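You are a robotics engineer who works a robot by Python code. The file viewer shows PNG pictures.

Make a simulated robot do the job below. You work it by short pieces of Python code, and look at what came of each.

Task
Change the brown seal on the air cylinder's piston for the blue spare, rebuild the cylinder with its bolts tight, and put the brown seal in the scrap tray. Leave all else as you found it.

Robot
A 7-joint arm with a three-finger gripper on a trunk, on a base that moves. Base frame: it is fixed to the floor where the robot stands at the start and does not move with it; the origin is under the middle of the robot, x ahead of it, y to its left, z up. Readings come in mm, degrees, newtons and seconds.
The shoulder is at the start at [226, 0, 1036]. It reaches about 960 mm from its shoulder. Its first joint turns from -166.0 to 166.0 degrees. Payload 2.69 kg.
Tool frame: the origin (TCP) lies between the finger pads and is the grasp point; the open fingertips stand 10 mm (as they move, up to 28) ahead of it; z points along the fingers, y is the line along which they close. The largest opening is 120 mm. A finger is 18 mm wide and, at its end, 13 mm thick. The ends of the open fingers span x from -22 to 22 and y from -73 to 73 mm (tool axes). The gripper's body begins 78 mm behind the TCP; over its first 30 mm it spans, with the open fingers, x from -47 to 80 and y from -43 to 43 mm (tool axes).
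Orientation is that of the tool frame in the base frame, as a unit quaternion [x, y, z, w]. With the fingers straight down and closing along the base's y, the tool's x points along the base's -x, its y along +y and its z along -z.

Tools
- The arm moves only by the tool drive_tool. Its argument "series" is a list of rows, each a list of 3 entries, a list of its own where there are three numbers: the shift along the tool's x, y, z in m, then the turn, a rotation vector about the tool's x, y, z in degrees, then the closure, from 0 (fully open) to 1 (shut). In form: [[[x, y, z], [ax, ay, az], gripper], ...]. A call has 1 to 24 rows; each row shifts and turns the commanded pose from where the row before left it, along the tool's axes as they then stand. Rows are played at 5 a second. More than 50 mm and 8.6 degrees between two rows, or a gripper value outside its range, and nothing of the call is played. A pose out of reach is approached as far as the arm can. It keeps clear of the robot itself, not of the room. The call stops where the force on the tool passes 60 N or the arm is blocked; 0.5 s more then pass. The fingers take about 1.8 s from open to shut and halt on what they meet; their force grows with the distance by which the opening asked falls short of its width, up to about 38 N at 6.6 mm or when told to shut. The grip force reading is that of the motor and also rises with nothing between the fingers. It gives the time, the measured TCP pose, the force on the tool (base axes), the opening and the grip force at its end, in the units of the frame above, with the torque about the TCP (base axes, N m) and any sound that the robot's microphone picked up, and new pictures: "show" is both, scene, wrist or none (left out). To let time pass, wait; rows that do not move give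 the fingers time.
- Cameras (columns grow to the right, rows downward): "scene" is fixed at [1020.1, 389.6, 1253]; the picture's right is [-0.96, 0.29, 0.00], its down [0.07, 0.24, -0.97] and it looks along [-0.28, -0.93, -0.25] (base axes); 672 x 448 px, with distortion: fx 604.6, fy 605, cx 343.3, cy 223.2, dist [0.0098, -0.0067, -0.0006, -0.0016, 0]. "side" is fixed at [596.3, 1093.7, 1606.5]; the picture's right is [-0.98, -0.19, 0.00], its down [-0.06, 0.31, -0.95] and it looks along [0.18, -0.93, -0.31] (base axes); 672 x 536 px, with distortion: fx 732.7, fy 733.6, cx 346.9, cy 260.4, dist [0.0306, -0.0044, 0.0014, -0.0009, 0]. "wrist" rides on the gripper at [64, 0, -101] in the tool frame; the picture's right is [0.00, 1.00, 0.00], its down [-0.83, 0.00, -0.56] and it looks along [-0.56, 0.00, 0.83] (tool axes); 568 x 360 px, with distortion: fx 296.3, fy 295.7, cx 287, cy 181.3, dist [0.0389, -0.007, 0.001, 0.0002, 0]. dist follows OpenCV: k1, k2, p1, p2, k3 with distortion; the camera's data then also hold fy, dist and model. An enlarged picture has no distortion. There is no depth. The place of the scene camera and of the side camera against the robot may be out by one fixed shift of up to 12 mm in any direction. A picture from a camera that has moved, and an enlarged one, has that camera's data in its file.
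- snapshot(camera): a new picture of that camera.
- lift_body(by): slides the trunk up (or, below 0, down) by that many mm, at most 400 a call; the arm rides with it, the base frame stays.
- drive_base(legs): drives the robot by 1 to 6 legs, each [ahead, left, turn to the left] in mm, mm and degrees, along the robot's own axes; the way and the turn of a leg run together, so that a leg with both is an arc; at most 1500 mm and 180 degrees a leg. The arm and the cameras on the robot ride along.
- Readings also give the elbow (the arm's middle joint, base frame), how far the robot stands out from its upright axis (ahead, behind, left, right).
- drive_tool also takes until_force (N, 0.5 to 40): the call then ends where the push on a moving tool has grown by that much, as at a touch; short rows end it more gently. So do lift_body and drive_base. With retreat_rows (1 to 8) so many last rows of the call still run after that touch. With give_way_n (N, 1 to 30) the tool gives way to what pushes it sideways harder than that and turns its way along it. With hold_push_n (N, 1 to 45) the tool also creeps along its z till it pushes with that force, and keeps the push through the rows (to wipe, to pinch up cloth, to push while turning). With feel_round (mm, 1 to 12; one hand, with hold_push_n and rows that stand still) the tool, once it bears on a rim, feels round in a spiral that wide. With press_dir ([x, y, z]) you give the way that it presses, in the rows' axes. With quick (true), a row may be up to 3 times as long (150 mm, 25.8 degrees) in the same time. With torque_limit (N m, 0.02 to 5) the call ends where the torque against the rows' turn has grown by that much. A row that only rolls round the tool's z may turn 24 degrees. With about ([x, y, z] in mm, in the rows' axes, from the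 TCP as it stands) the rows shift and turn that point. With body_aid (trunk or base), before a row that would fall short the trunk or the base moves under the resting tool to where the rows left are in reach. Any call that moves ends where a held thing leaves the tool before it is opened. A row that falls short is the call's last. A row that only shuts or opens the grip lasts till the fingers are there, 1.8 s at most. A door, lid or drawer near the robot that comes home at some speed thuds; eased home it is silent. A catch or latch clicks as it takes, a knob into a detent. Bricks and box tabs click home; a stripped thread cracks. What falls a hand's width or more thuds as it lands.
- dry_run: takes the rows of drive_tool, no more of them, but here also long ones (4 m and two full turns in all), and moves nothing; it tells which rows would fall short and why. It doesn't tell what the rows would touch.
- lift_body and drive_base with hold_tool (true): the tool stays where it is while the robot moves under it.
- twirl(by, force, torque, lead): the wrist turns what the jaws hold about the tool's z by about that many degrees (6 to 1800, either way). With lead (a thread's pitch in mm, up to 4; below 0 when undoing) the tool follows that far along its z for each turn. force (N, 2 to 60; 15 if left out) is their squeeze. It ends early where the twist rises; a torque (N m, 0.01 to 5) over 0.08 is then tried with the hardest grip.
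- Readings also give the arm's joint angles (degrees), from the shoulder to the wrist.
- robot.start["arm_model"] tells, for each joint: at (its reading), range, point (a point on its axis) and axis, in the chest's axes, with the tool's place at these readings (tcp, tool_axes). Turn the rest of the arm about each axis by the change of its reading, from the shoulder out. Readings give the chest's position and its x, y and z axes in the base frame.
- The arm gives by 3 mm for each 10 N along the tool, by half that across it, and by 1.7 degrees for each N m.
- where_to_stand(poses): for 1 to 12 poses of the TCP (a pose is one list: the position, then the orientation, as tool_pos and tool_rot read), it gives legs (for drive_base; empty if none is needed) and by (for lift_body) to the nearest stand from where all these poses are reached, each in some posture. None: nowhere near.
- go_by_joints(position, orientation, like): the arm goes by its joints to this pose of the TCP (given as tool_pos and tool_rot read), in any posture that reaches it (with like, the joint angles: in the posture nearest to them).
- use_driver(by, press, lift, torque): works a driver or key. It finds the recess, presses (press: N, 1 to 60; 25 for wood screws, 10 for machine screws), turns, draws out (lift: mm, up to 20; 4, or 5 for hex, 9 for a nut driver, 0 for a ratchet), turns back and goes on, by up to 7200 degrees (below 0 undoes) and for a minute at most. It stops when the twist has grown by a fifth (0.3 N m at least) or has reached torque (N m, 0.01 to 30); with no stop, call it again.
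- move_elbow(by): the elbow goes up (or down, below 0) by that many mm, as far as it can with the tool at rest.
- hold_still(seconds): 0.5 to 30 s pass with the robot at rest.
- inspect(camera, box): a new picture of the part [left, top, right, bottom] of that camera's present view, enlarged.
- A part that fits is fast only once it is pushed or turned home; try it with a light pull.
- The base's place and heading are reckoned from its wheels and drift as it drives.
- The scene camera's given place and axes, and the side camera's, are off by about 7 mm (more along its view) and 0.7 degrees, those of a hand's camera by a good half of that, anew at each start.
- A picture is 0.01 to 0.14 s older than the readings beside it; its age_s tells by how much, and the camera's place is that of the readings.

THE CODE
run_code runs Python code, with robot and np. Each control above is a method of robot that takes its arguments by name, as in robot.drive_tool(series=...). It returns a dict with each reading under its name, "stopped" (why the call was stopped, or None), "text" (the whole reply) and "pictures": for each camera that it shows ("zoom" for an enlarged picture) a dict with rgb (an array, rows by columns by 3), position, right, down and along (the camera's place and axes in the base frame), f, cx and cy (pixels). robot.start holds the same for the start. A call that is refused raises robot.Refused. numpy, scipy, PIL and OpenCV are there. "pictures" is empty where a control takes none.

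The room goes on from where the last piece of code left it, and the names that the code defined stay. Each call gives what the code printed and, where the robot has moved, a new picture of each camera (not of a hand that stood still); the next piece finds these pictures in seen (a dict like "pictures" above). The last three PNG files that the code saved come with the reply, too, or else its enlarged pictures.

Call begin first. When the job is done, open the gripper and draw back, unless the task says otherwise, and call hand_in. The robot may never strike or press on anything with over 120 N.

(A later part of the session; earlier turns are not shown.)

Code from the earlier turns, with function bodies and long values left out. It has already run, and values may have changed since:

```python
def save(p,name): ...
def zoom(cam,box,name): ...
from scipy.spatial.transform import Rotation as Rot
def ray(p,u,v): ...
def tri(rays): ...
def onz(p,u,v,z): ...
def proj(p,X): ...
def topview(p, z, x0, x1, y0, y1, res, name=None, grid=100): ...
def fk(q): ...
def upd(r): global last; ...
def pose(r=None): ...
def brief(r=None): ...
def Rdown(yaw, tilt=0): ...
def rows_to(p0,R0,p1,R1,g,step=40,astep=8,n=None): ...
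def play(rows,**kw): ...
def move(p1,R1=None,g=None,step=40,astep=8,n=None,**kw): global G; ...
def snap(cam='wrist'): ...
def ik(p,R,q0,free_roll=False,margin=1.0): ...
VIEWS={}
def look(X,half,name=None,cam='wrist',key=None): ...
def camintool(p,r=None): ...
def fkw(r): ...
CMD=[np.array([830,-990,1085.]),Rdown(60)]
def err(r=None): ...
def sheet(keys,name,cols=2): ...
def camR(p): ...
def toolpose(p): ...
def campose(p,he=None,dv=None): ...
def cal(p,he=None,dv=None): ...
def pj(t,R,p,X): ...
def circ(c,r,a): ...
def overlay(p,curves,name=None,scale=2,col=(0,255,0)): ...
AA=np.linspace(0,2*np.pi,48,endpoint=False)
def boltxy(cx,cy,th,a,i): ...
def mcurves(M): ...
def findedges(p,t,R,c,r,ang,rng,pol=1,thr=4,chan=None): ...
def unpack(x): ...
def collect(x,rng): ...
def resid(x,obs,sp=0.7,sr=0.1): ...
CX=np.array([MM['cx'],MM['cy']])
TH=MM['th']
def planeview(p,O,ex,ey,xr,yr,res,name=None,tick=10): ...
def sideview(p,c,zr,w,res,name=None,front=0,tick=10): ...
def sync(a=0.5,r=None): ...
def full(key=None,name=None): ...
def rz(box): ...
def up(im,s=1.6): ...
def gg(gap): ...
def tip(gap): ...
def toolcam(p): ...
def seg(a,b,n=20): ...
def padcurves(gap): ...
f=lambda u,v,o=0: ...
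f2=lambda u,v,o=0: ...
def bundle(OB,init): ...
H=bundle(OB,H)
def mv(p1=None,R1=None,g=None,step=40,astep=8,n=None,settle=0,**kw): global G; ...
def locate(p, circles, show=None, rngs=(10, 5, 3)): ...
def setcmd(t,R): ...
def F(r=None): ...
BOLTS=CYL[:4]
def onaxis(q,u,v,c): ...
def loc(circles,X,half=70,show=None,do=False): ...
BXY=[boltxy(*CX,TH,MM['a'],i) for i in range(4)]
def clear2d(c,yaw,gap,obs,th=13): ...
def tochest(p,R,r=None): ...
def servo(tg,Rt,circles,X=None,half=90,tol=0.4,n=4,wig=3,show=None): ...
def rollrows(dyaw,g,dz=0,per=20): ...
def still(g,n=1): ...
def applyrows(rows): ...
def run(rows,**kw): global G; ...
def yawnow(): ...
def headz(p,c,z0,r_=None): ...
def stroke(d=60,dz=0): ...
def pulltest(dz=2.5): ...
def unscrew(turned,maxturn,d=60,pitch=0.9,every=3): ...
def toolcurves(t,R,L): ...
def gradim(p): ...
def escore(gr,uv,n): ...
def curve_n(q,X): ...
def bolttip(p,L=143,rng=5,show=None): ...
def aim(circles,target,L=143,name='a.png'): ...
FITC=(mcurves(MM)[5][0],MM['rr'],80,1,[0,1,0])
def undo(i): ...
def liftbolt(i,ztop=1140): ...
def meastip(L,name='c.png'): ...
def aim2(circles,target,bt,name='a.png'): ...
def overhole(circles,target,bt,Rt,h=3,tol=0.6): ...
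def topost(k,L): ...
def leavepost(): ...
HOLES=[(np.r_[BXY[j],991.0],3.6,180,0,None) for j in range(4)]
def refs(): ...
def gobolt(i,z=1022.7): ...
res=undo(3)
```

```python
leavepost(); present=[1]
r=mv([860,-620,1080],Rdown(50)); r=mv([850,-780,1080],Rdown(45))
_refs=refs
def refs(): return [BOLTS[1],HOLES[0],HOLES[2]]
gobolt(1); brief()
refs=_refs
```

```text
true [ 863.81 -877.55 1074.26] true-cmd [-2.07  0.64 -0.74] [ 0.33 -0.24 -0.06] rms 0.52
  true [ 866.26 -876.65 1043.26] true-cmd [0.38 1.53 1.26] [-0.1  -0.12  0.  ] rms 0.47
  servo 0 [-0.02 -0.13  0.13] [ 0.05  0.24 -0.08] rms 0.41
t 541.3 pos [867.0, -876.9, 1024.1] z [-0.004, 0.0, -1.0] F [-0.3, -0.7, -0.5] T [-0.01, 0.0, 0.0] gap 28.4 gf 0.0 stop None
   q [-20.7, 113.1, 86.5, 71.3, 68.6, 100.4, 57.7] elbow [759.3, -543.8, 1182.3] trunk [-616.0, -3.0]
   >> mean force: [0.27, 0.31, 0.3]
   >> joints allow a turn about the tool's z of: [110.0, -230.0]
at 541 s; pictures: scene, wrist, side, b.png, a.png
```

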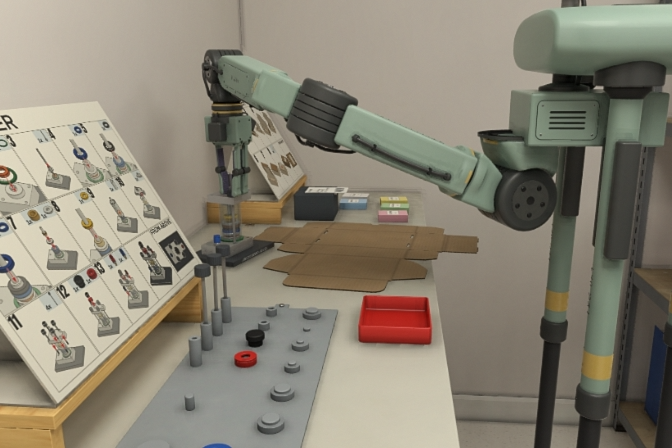

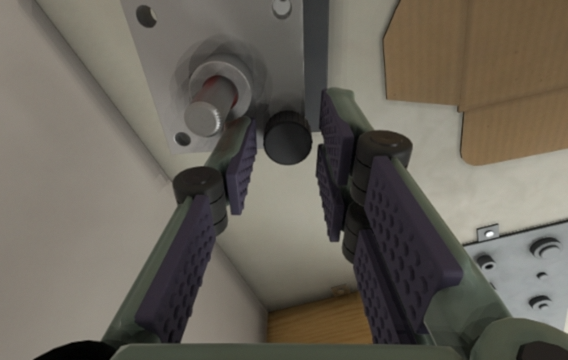

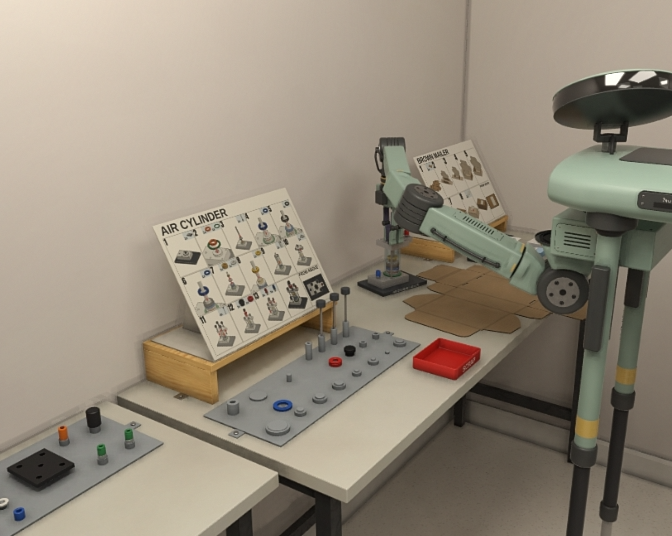

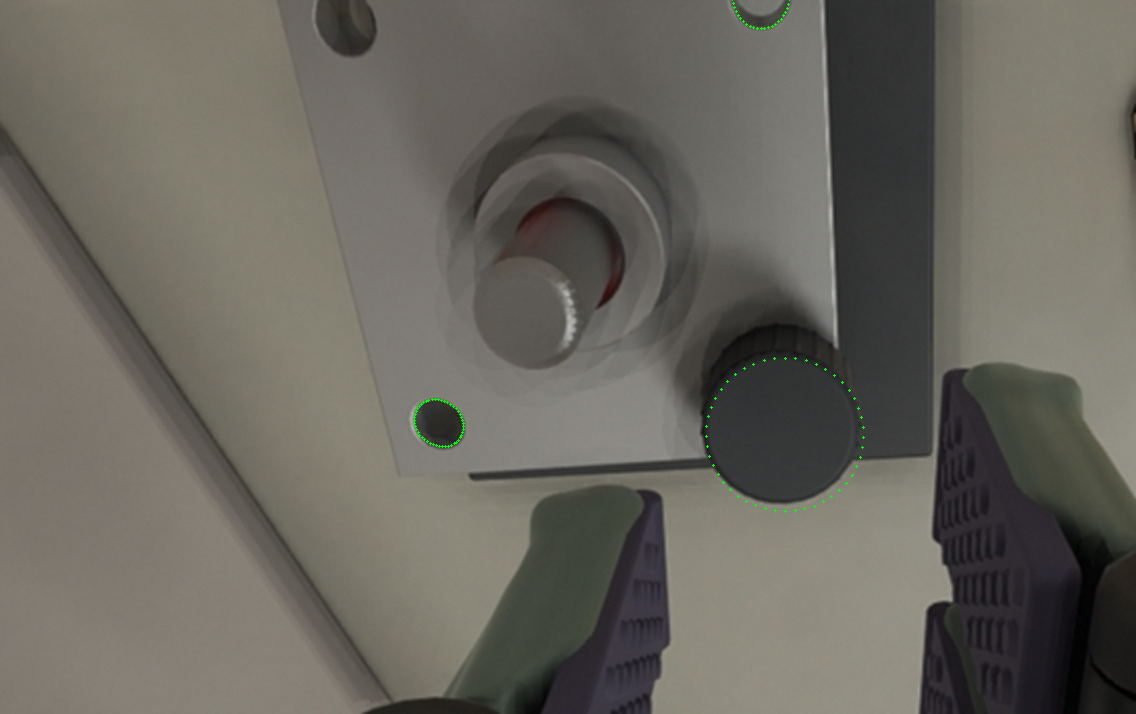

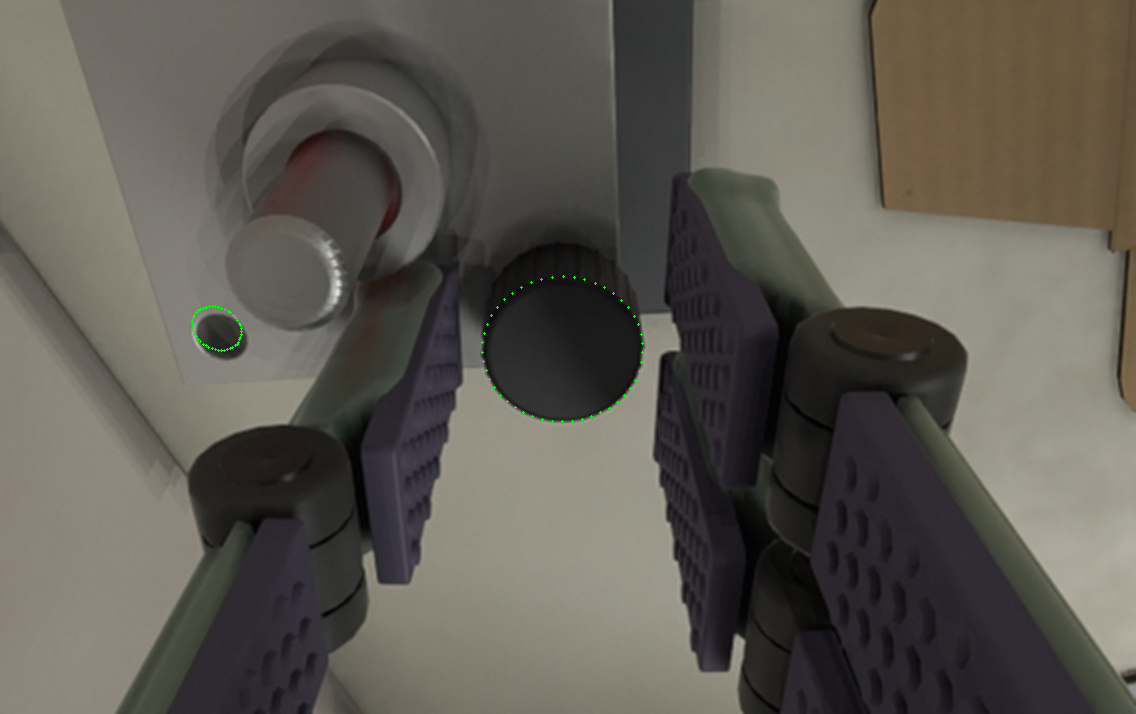

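```python
res=undo(1); print(res)
if res[1]:
    liftbolt(1,1142)
zoom('side',[372,215,417,255],'c.png');
```

```text
break [0.01, -0.01, -0.02] [0.39 0.31 0.32]
first [-0.06, 0.02, 0.02] [0.21 0.98 0.37]
1140 [865.7, -878.3, 1022.6] [ 0.8   1.69 -0.44]
1260 [865.7, -878.6, 1022.5] F [1.21 0.44 0.36] pull [-0.9   0.83 -5.1 ] gap 21.1
1380 [865.6, -878.2, 1022.5] F [0.39 3.3  0.05] pull [-0.1   3.1  -4.14] gap 21.1
1500 [865.9, -879.4, 1022.7] F [-0.16  0.64  0.33] pull [-0.04  0.32 -0.85] gap 21.1
(1500, True)
z 1024.9 cmd [ 865.88 -878.18 1028.8 ]
[865.7, -879.6, 1040.6] [-0.03 -0.27 -0.55]
[866.1, -877.6, 1108.8] [ 0.3  1.2 -0.9]
t 640.3 pos [867.4, -878.3, 1142.2] z [-0.003, -0.0, -1.0] F [0.1, -1.3, -0.3] T [0.03, 0.0, 0.0] gap 21.1 gf 37.5 stop None
   q [-12.9, 121.5, 85.2, 52.6, 66.3, 112.0, 5.3] elbow [722.0, -582.7, 1230.2] trunk [-616.0, -3.0]
   >> mean force: [-0.24, -0.39, -0.38]
   >> joints allow a turn about the tool's z of: [160.0, -170.0]
(array([ 1.52, -0.12,  0.2 ]), array([-0.02,  0.16, -0.3 ]))
at 640 s; pictures: scene, wrist, side, c.png
```

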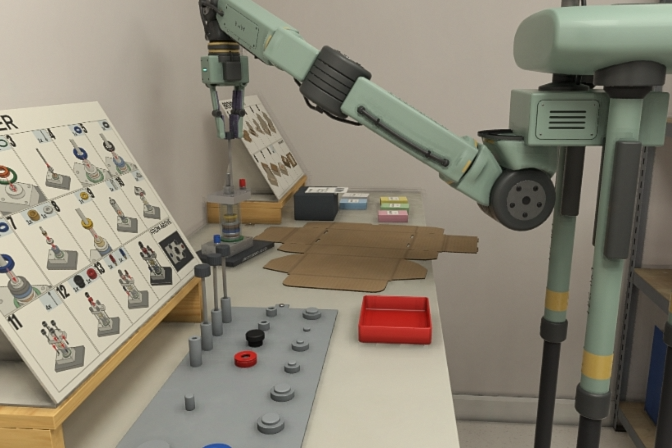

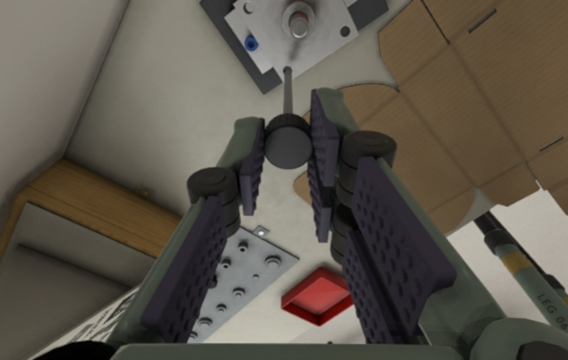

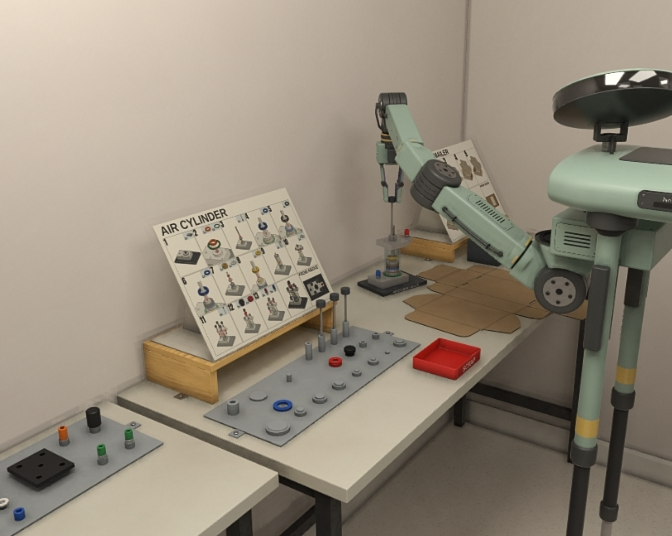

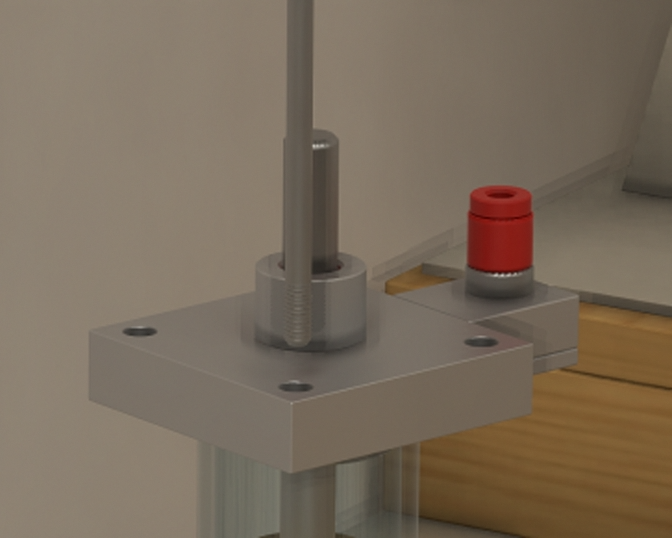

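```python
r=mv([855,-820,1142],Rdown(80),step=15)
ok=topost('p4',140.5)
if ok:
    leavepost(); present=[]
    r=mv([950,-330,1050],Rdown(60),g=gg(100))
    r=mv([975,-290,975],Rdown(60),settle=3); sync(0.5); brief()
    look([1010,-215,860],115,key='n1')
    r=mv([955,-190,975],Rdown(10),settle=3); sync(0.3); brief()
    look([1010,-215,860],115,key='n2')
    sheet([up(VIEWS[k]['rgb'],2) for k in('n1','n2')],'a.png',1)
```

```text
tip [ -0.9   0.4 140.5]
  tip-target [-0.03 -1.98  7.53] rms 0.48 true-cmd [ 1.06 -1.25 -1.47]
  tip-target [0.46 0.88 1.55] rms 0.58 true-cmd [ 0.02  0.7  -1.45]
  tip-target [ 0.25 -0.4   4.59] rms 0.5 true-cmd [-0.13 -0.59  1.59]
[987.6, -388.9, 1027.4] [0.1 0.8 0.4]
  STOP: stopped in row 18: the force on the tool changed by as much as was asked; the commanded pose now lies on the row's line, as far along as the tool got
bottom 859.1 [-0.9 -0.4 -0.6]
t 661.0 pos [975.5, -289.8, 976.2] z [-0.002, -0.001, -1.0] F [0.3, 0.6, -0.4] T [-0.02, 0.01, 0.01] gap 99.6 gf 0.0 stop None
   q [-84.5, 104.2, 81.1, 78.0, 77.7, 101.5, 100.1] elbow [632.6, -203.2, 1132.3] trunk [-616.0, -3.0]
   >> mean force: [0.28, -0.02, -0.41]
   >> joints allow a turn about the tool's z of: [70.0, -150.0]
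t 663.1 pos [954.6, -191.2, 973.7] z [0.002, -0.004, -1.0] F [-0.5, 0.7, 0.0] T [0.0, -0.02, 0.02] gap 99.6 gf 0.0 stop None
   q [-90.4, 101.8, 79.1, 71.5, 81.9, 103.7, 162.5] elbow [604.8, -179.9, 1117.7] trunk [-616.0, -3.0]
   >> mean force: [0.14, 0.26, 0.06]
   >> joints allow a turn about the tool's z of: [10.0, -250.0]
at 663 s; pictures: scene, wrist, side, c.png, a.png
```

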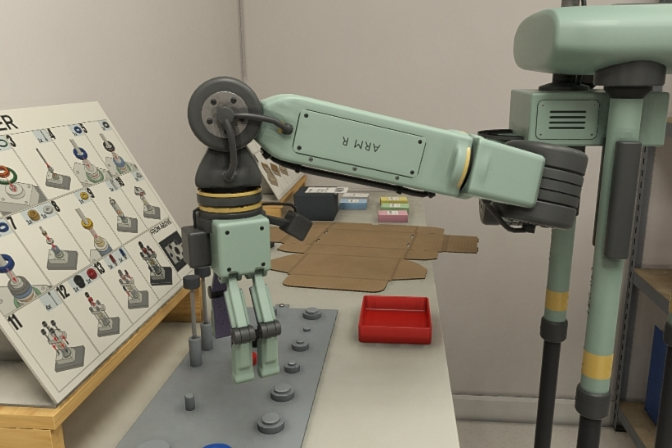

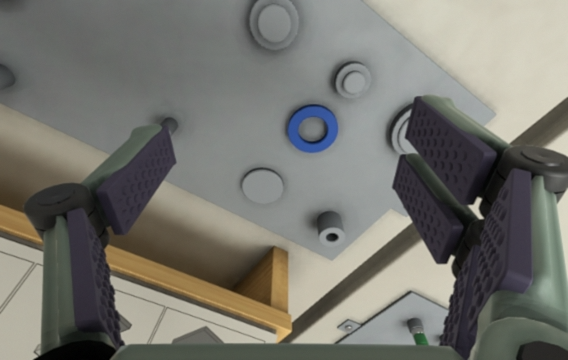

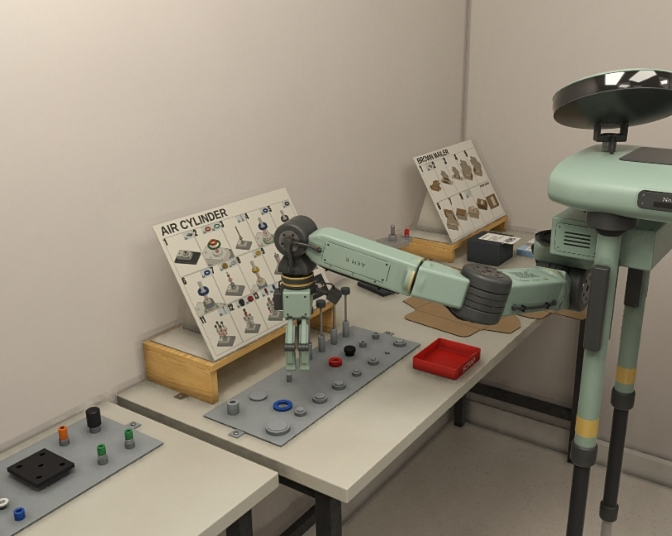

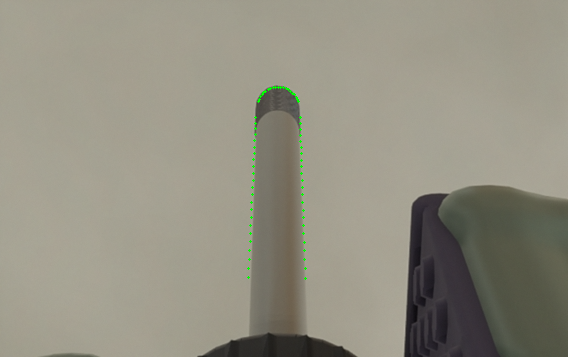

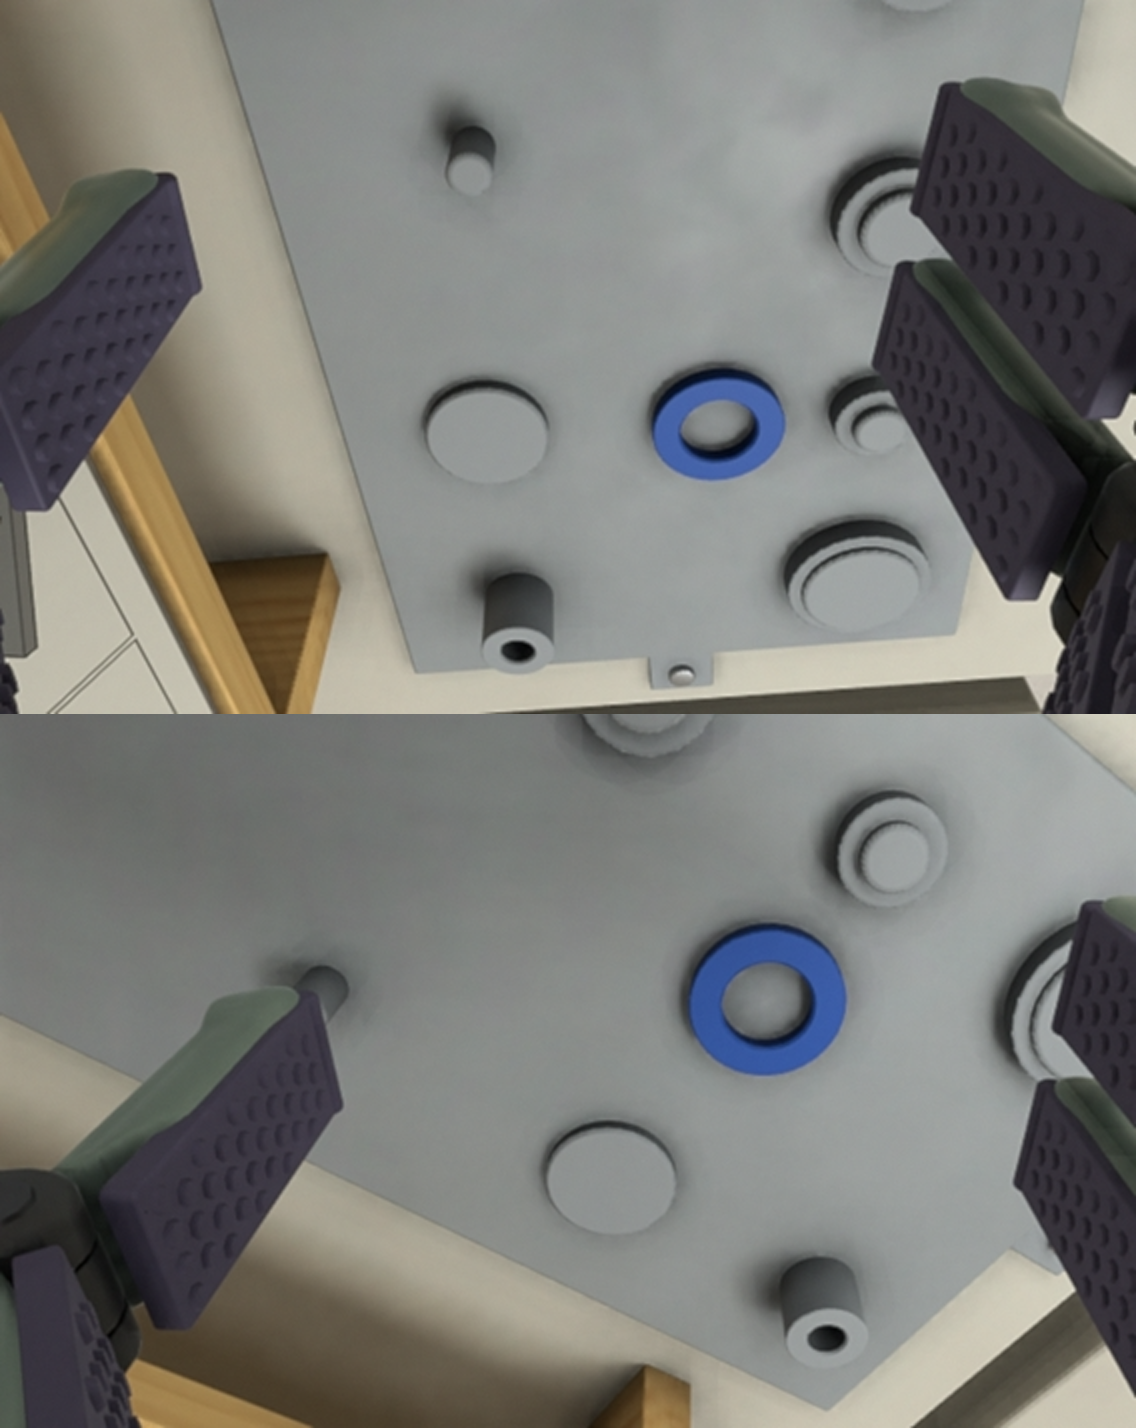

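```python
OB2={'n1':dict(peg=f2(470,173),tube=f2(487,435),blue=f2(718.5,427),rodpost=f2(518,649.5),orange=f2(879,429)),
'n2':dict(tube=f2(611,1181,714),blue=f2(767.5,1002,714),rodpost=f2(827,1337,714),orange=f2(895,858,714))}
m3=cal(VIEWS['fw0'])
OB2['fw0']=dict(peg=(145.8,128.3),tube=(154.2,203),blue=(222.3,212),rodpost=(156.5,267.2),orange=(265,217),black=(276.7,93.3),seal1=(269.3,165.2))
OB2['m2']=dict(black=(406.5,98.5),seal1=(491,97))
init=dict(peg=np.array([1005,-270,872.]),tube=np.array([1040,-200,859.]),blue=np.array([985,-170,861.]),rodpost=np.array([1080,-135,880.]),orange=np.array([945,-150,866.]),black=H['black'].copy(),seal1=np.array([921,-203,866.]))
H2=bundle(OB2,init)
for k,v in H2.items(): print(k,v)
r=mv([940,-230,1000],Rdown(0),g=gg(40),settle=3); t,R=pose()
p=look(t+[0,0,45],105,cam='scene')
# tool plane y=0; right = tool x, up = -tool z
planeview(p,t,R[:,0],-R[:,2],(-80,110),(-50,150),0.22,'a.png');
planeview(p,t+R[:,1]*43,R[:,0],-R[:,2],(-80,110),(-50,150),0.22,'b.png');
```

```text
rms 0.6054922430972711
peg [1004.27 -274.4   872.2 ]
tube [1048.04 -196.53  860.4 ]
blue [ 986.18 -165.8   861.29]
rodpost [1077.14 -127.89  880.32]
orange [ 945.09 -146.93  866.23]
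black [ 894.19 -266.43  856.49]
seal1 [ 922.63 -201.15  855.95]
at 664 s; pictures: scene, wrist, side, a.png, b.png
```

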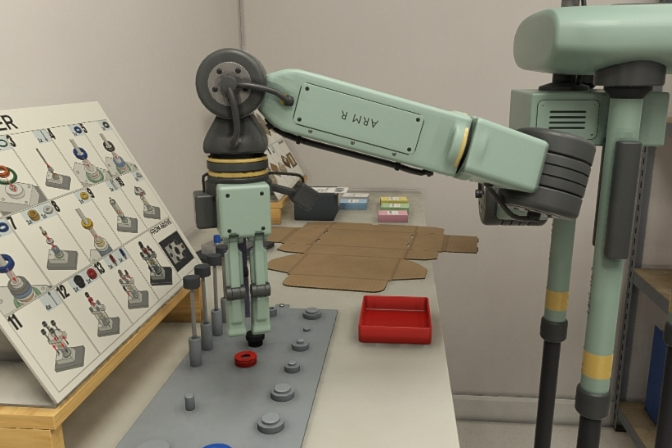

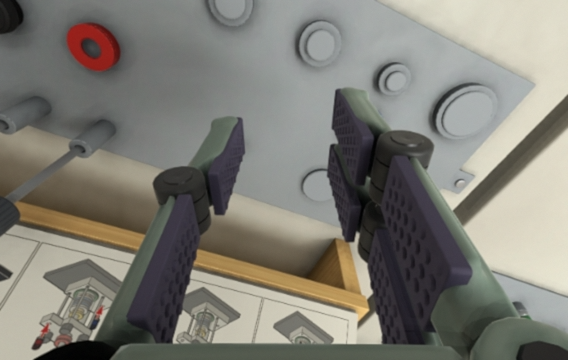

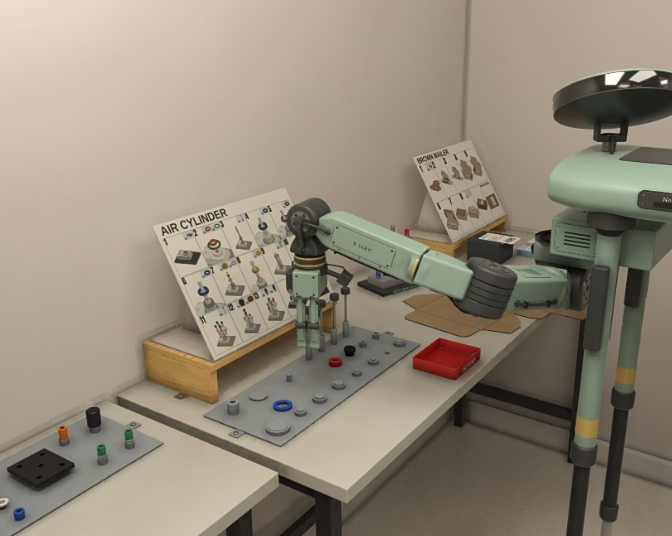

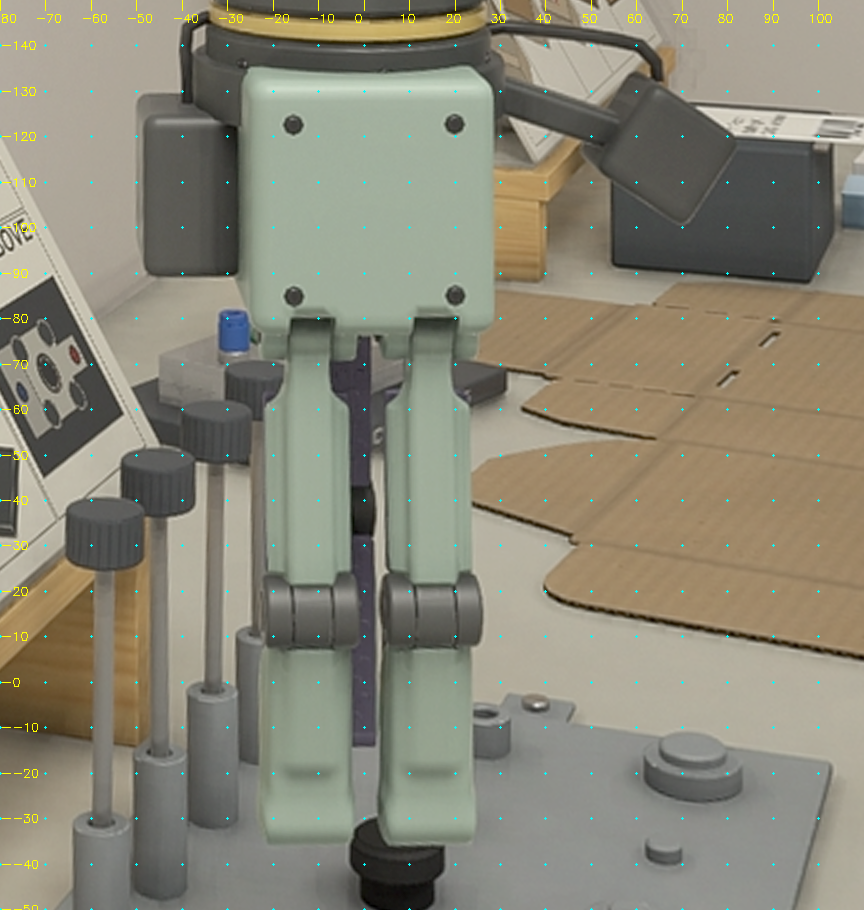

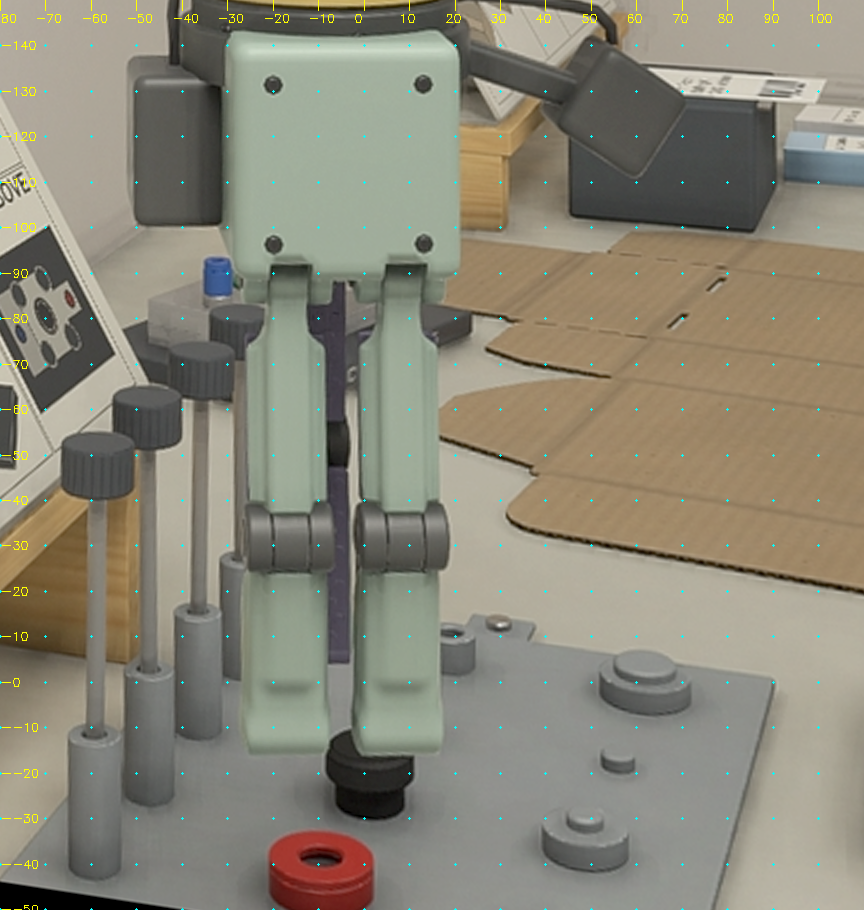

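```python
H['peg']=H2['peg'];H['tube']=H2['tube'];H['blue']=H2['blue']
H['seal1']=onz(m3,269.3,165.2,865.7); print(H['seal1'],onz(m3,276.7,93.3,865.7),H['black'])
r=mv([880,-330,1070],Rdown(30)); r=mv([840,-650,1085],Rdown(40),g=gg(88))
r=mv([*CX,1080],Rdown(TH+90),settle=3); sync(0.6)
p=look([*CX,990],80,key='cap0')
q=cal(p)
def rect(c,th,x0,x1,y0,y1,z,n=25):
    R2=Rot.from_euler('z',th,degrees=True).as_matrix(); P=[[x0,y0,0],[x1,y0,0],[x1,y1,0],[x0,y1,0],[x0,y0,0]]
    return [seg(P[i],P[i+1],n)@R2.T+np.r_[c[:2],z] for i in range(4)]
overlay(q,[circ(c,r_,AA[::2]) for c,r_,*_ in HOLES+[FITC]]+rect(CX,TH,-32,32,-32,32,991),'a.png');
```

```text
[ 919.8 -207.4  865.7] [ 892.87 -269.    865.7 ] [ 893.44 -268.21  865.45]
at 670 s; pictures: scene, wrist, side, a.png
```

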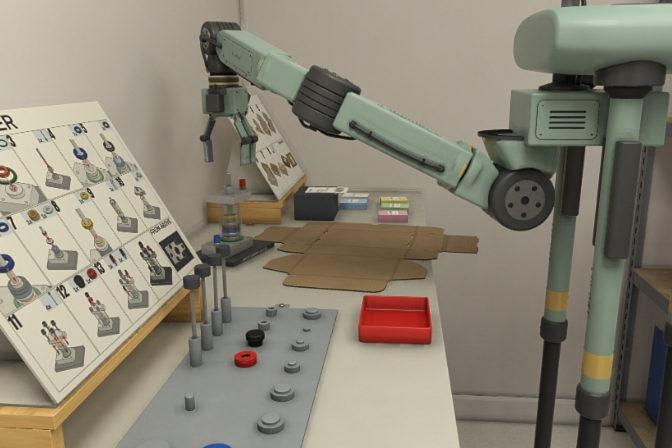

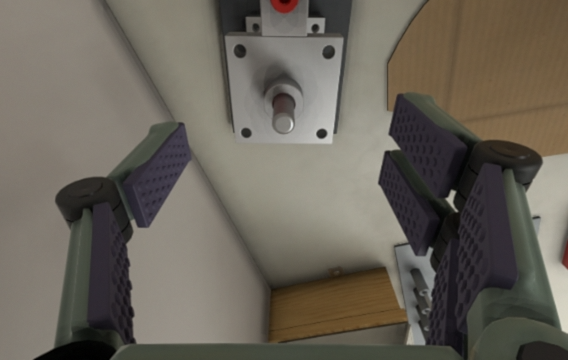

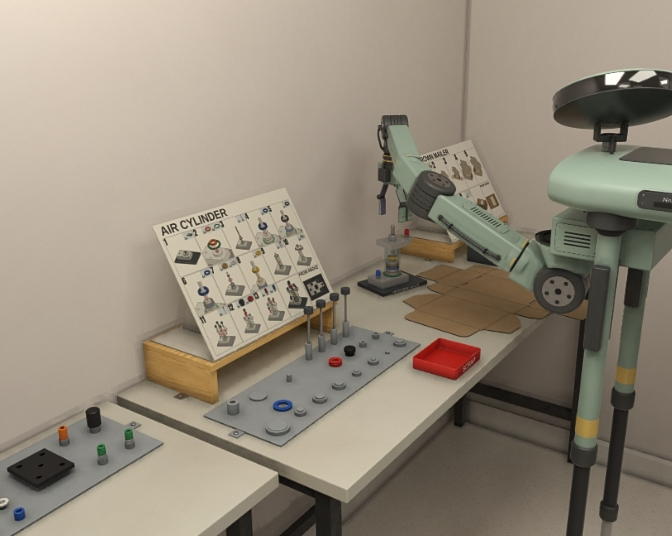

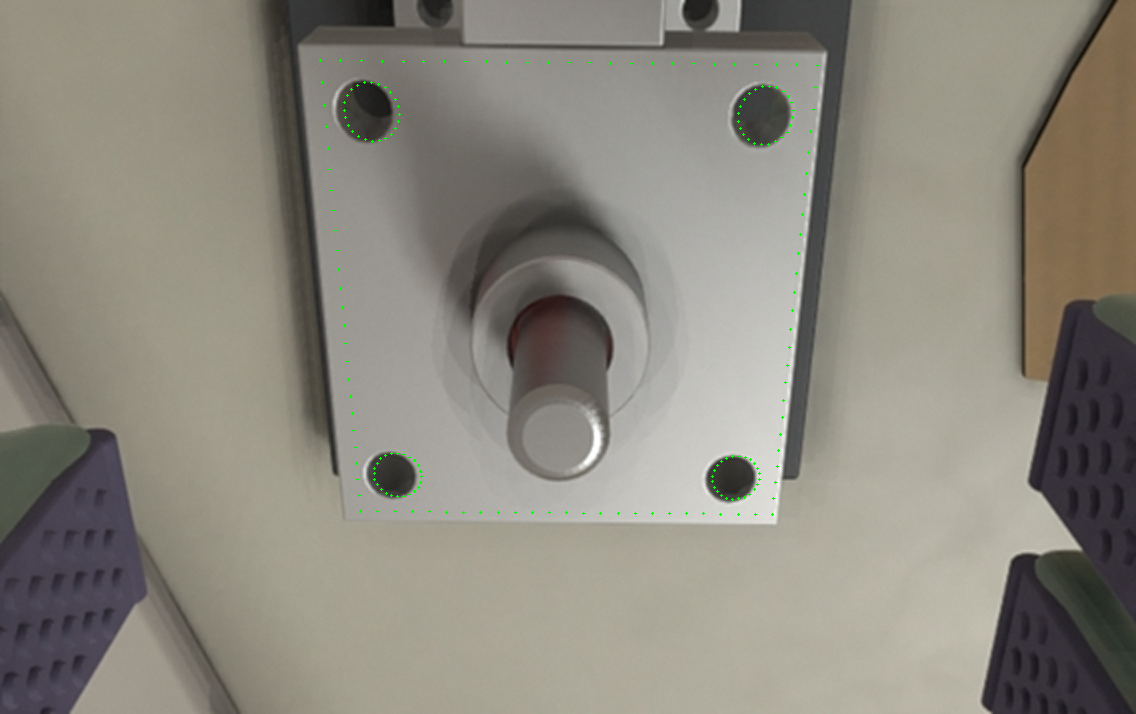

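```python
HOLES=[(np.r_[BXY[j],991.0],3.75,180,0,None) for j in range(4)]
Rt=Rdown(TH+90)
p,t,R=loc(HOLES,[*CX,990],80,do=True)
r=mv([*CX,1035],Rt,g=gg(80),step=15,settle=2)
p,t,R=loc(HOLES,[*CX,990],100,do=True)
r=mv([*CX,1003],Rt,step=4,until_force=4,settle=2); brief()
p,t,R=servo([*CX,1003],Rt,HOLES,half=130,tol=0.5,n=3,show='a.png'); CAP_T=(t,R)
r=mv(g=1.0,settle=4); brief()
for dz in (2,2,3,4):
    r=mv(CMD[0]+[0,0,dz],settle=3); print(r['tool_pos'],F(),r['ft_torque'])
    if F()[2]<-15: break
zoom('side',[365,210,420,300],'b.png');
```

```text
true [ 866.   -914.02 1077.65] true-cmd [-1.91  0.07 -1.21] [-0.01 -0.    0.02] rms 0.24
  true [ 868.92 -914.32 1034.67] true-cmd [ 0.84  0.37 -0.33] [ 0.07 -0.14 -0.37] rms 0.23
t 673.3 pos [868.6, -915.0, 1001.8] z [0.0, 0.004, -1.0] F [-0.1, -0.7, -0.4] T [0.0, 0.02, 0.01] gap 79.9 gf 0.1 stop None
   q [-14.4, 111.1, 89.2, 65.4, 71.0, 99.5, 54.6] elbow [756.3, -579.6, 1168.7] trunk [-616.0, -3.0]
   >> mean force: [0.18, -0.22, -0.14]
   >> joints allow a turn about the tool's z of: [120.0, -230.0]
  servo 0 [ 0.12 -0.1  -0.49] [ 0.17 -0.05  0.16] rms 0.22
t 675.1 pos [868.5, -915.0, 1001.9] z [0.002, 0.001, -1.0] F [-1.2, 0.5, 0.7] T [0.0, 0.0, 0.0] gap 68.3 gf 37.2 stop None
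   q [-14.4, 111.1, 89.2, 65.5, 71.0, 99.4, 54.6] elbow [756.3, -579.6, 1168.7] trunk [-616.0, -3.0]
   >> mean force: [-0.05, 0.01, 0.03]
   >> joints allow a turn about the tool's z of: [120.0, -230.0]
[869.6, -915.6, 1003.9] [-0.13  0.07 -2.41] [0.05, 0.0, -0.03]
[869.3, -916.2, 1005.5] [-0.19  0.47 -2.72] [0.01, 0.0, 0.01]
[868.5, -915.7, 1011.1] [-0.31  0.31 -2.9 ] [-0.02, -0.01, 0.03]
[868.6, -915.5, 1014.0] [-0.36  0.15 -2.44] [0.01, 0.04, 0.0]
at 679 s; pictures: scene, wrist, side, a.png, b.png
```

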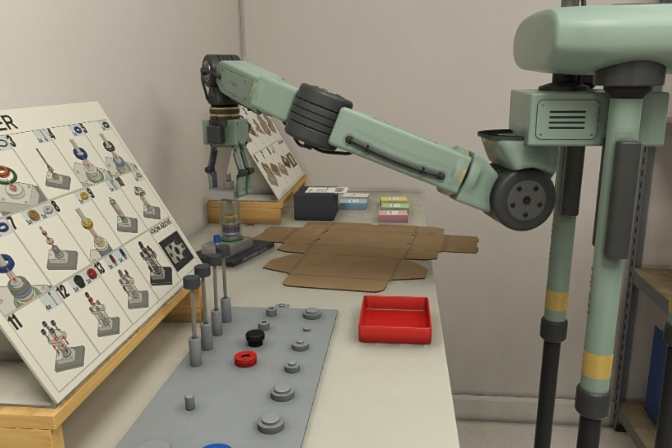

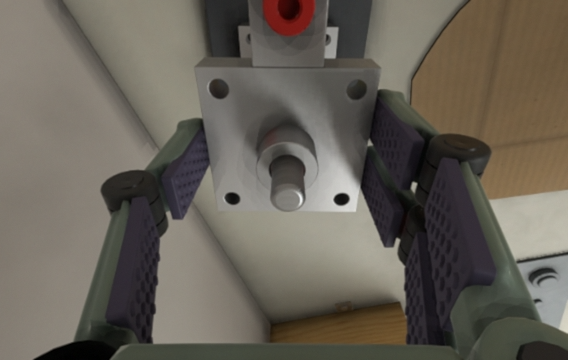

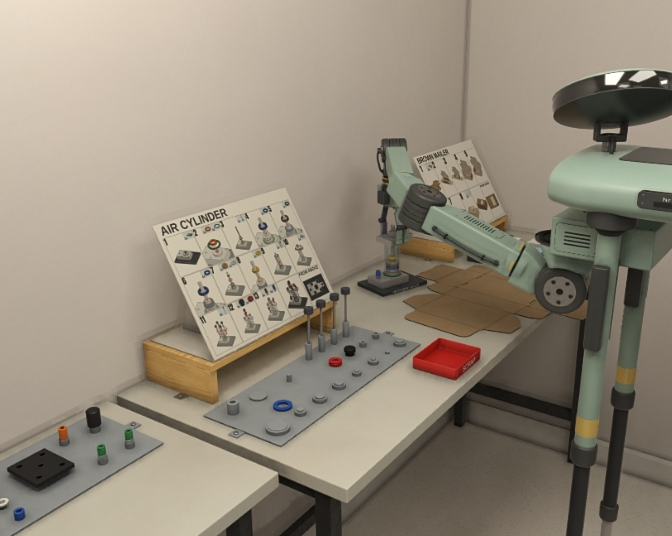

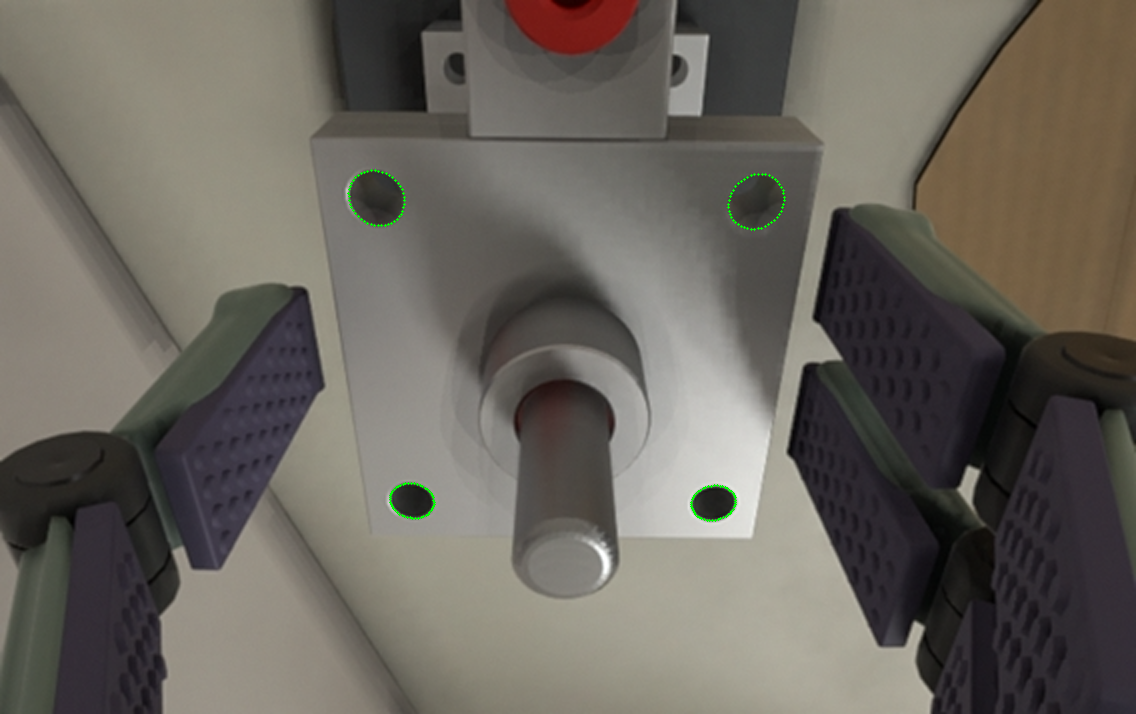

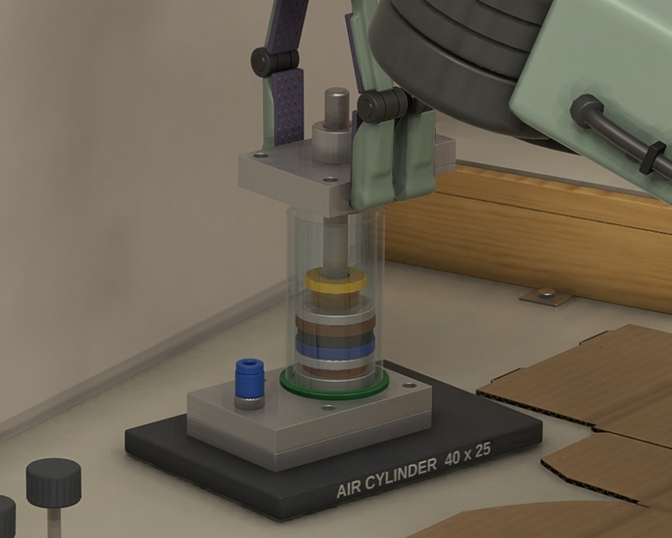

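```python
r=mv([*CX,1085],step=3,until_force=4); print(r['tool_pos'],F())
zoom('side',[365,210,420,300],'b.png');
assert not r['stopped']
r=mv([830,-750,1090],Rdown(50),step=30)
r=mv([880,-420,1070],Rdown(55),step=30)
r=mv([*H['peg'][:2],1020],Rdown(60),step=30)
r=mv([*H['peg'][:2],960],step=20,settle=3); print(err())
BLUEC=(H['blue'],19.75,180,1,[1,0,-1])
p=full('capfull'); q=cal(p)
overlay(q,[circ(H['peg'],5.5,AA[::2]),circ(H['blue'],19.75,AA),circ(H['tube'],19.5,AA)],'a.png');
look(H['peg']+[0,0,30],70,'c.png',cam='scene');
```

```text
[869.0, -916.7, 1086.6] [ 0.8 -0.2 -2.3]
(array([-1.67, -0.4 ,  1.7 ]), array([-0.06,  0.1 ,  0.26]))
at 692 s; pictures: scene, wrist, side, b.png, a.png, c.png
```

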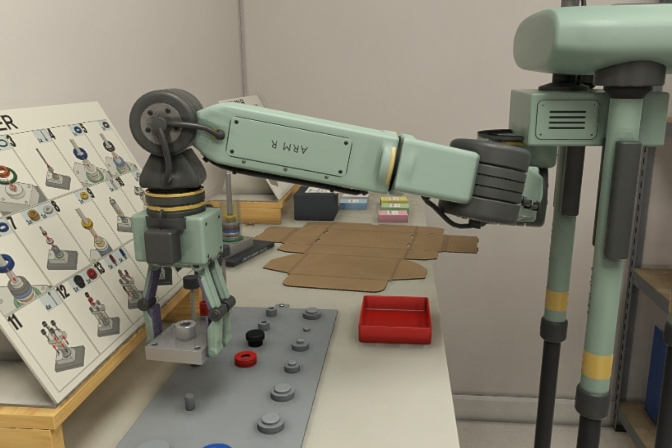

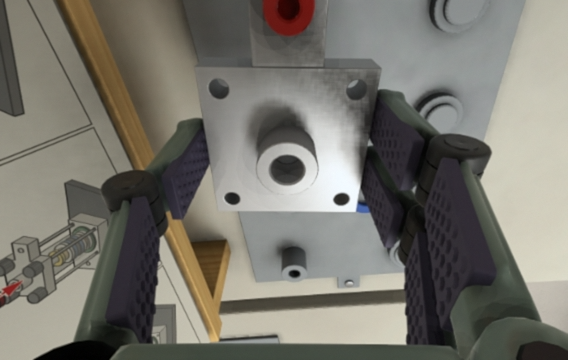

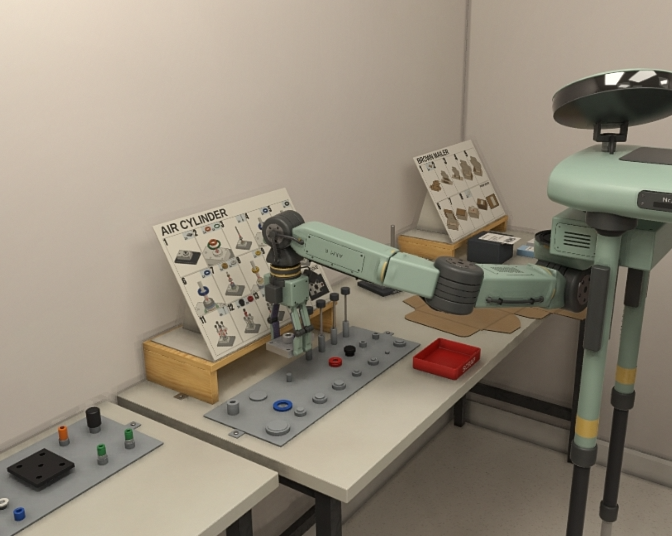

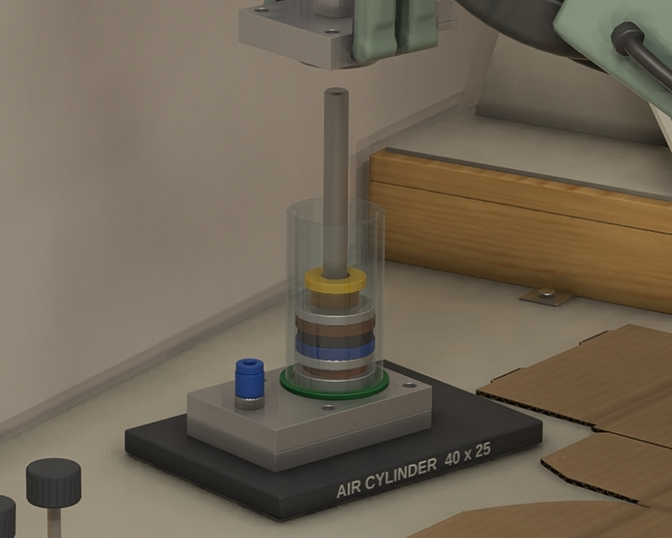

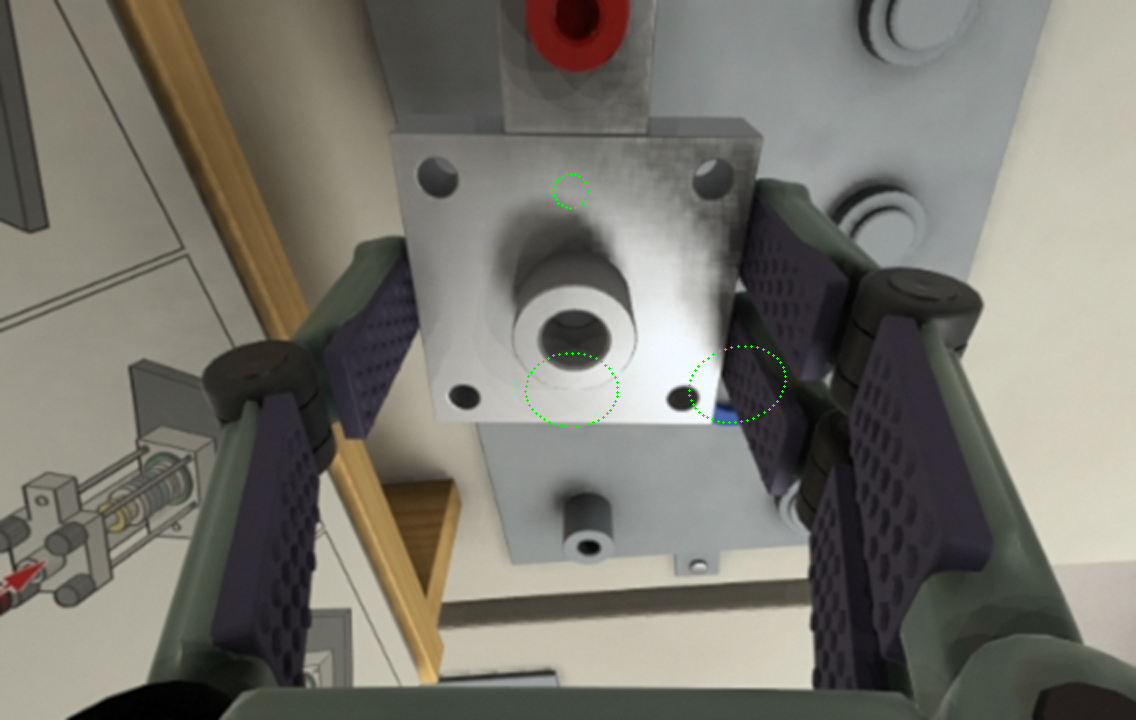

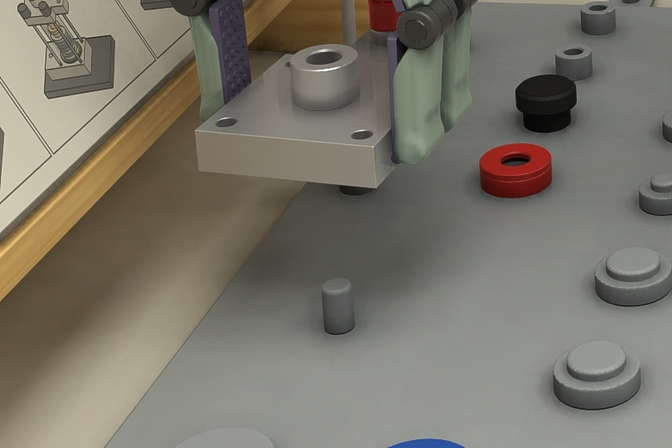

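```python
H['rodpost']=H2['rodpost']
def avgpose():
    p=full(); return toolpose(p)
def syncavg(a=0.7):
    t,R=avgpose(); d=Rot.from_matrix(R@CMD[1].T).as_rotvec(); print('  avg-cmd',t-CMD[0],np.degrees(d))
    CMD[0]=CMD[0]+a*(t-CMD[0]); CMD[1]=Rot.from_rotvec(a*d).as_matrix()@CMD[1]
syncavg(0.8); Rt=Rdown(60)
r=mv([*H['peg'][:2],925],Rt,step=12,settle=3); syncavg(0.6)
r=mv([*H['peg'][:2],912],Rt,step=5,settle=3); syncavg(0)
r=mv([*H['peg'][:2],884],Rt,step=1.5,until_force=5); brief()
look(H['peg']+[0,0,10],50,'c.png',cam='scene');
```

```text
avg-cmd [-1.87 -0.33  1.67] [-0.06  0.11  0.27]
  avg-cmd [-0.67 -0.57 -2.18] [-0.05  0.1   0.26]
  avg-cmd [ 0.26  0.79 -0.7 ] [ 0.02  0.14 -0.27]
  STOP: stopped in row 18: the force on the tool changed by as much as was asked; the commanded pose now lies on the row's line, as far along as the tool got
t 698.7 pos [1004.3, -273.9, 891.1] z [-0.004, -0.0, -1.0] F [-0.6, 0.2, -2.5] T [0.03, -0.01, -0.02] gap 68.3 gf 37.1 stop stopped in row 18: the force on the tool changed by as much as was asked; the commanded pose now lies on the row's line, as far along as the tool got
   q [-81.7, 97.1, 85.7, 73.6, 84.4, 96.3, 103.6] elbow [653.1, -204.9, 1084.6] trunk [-616.0, -3.0]
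   >> joints allow a turn about the tool's z of: [60.0, -280.0]
   >> stopped in row 18: the force on the tool changed by as much as was asked; the commanded pose now lies on the row's line, as far along as the tool got
at 699 s; pictures: scene, wrist, side, c.png
```

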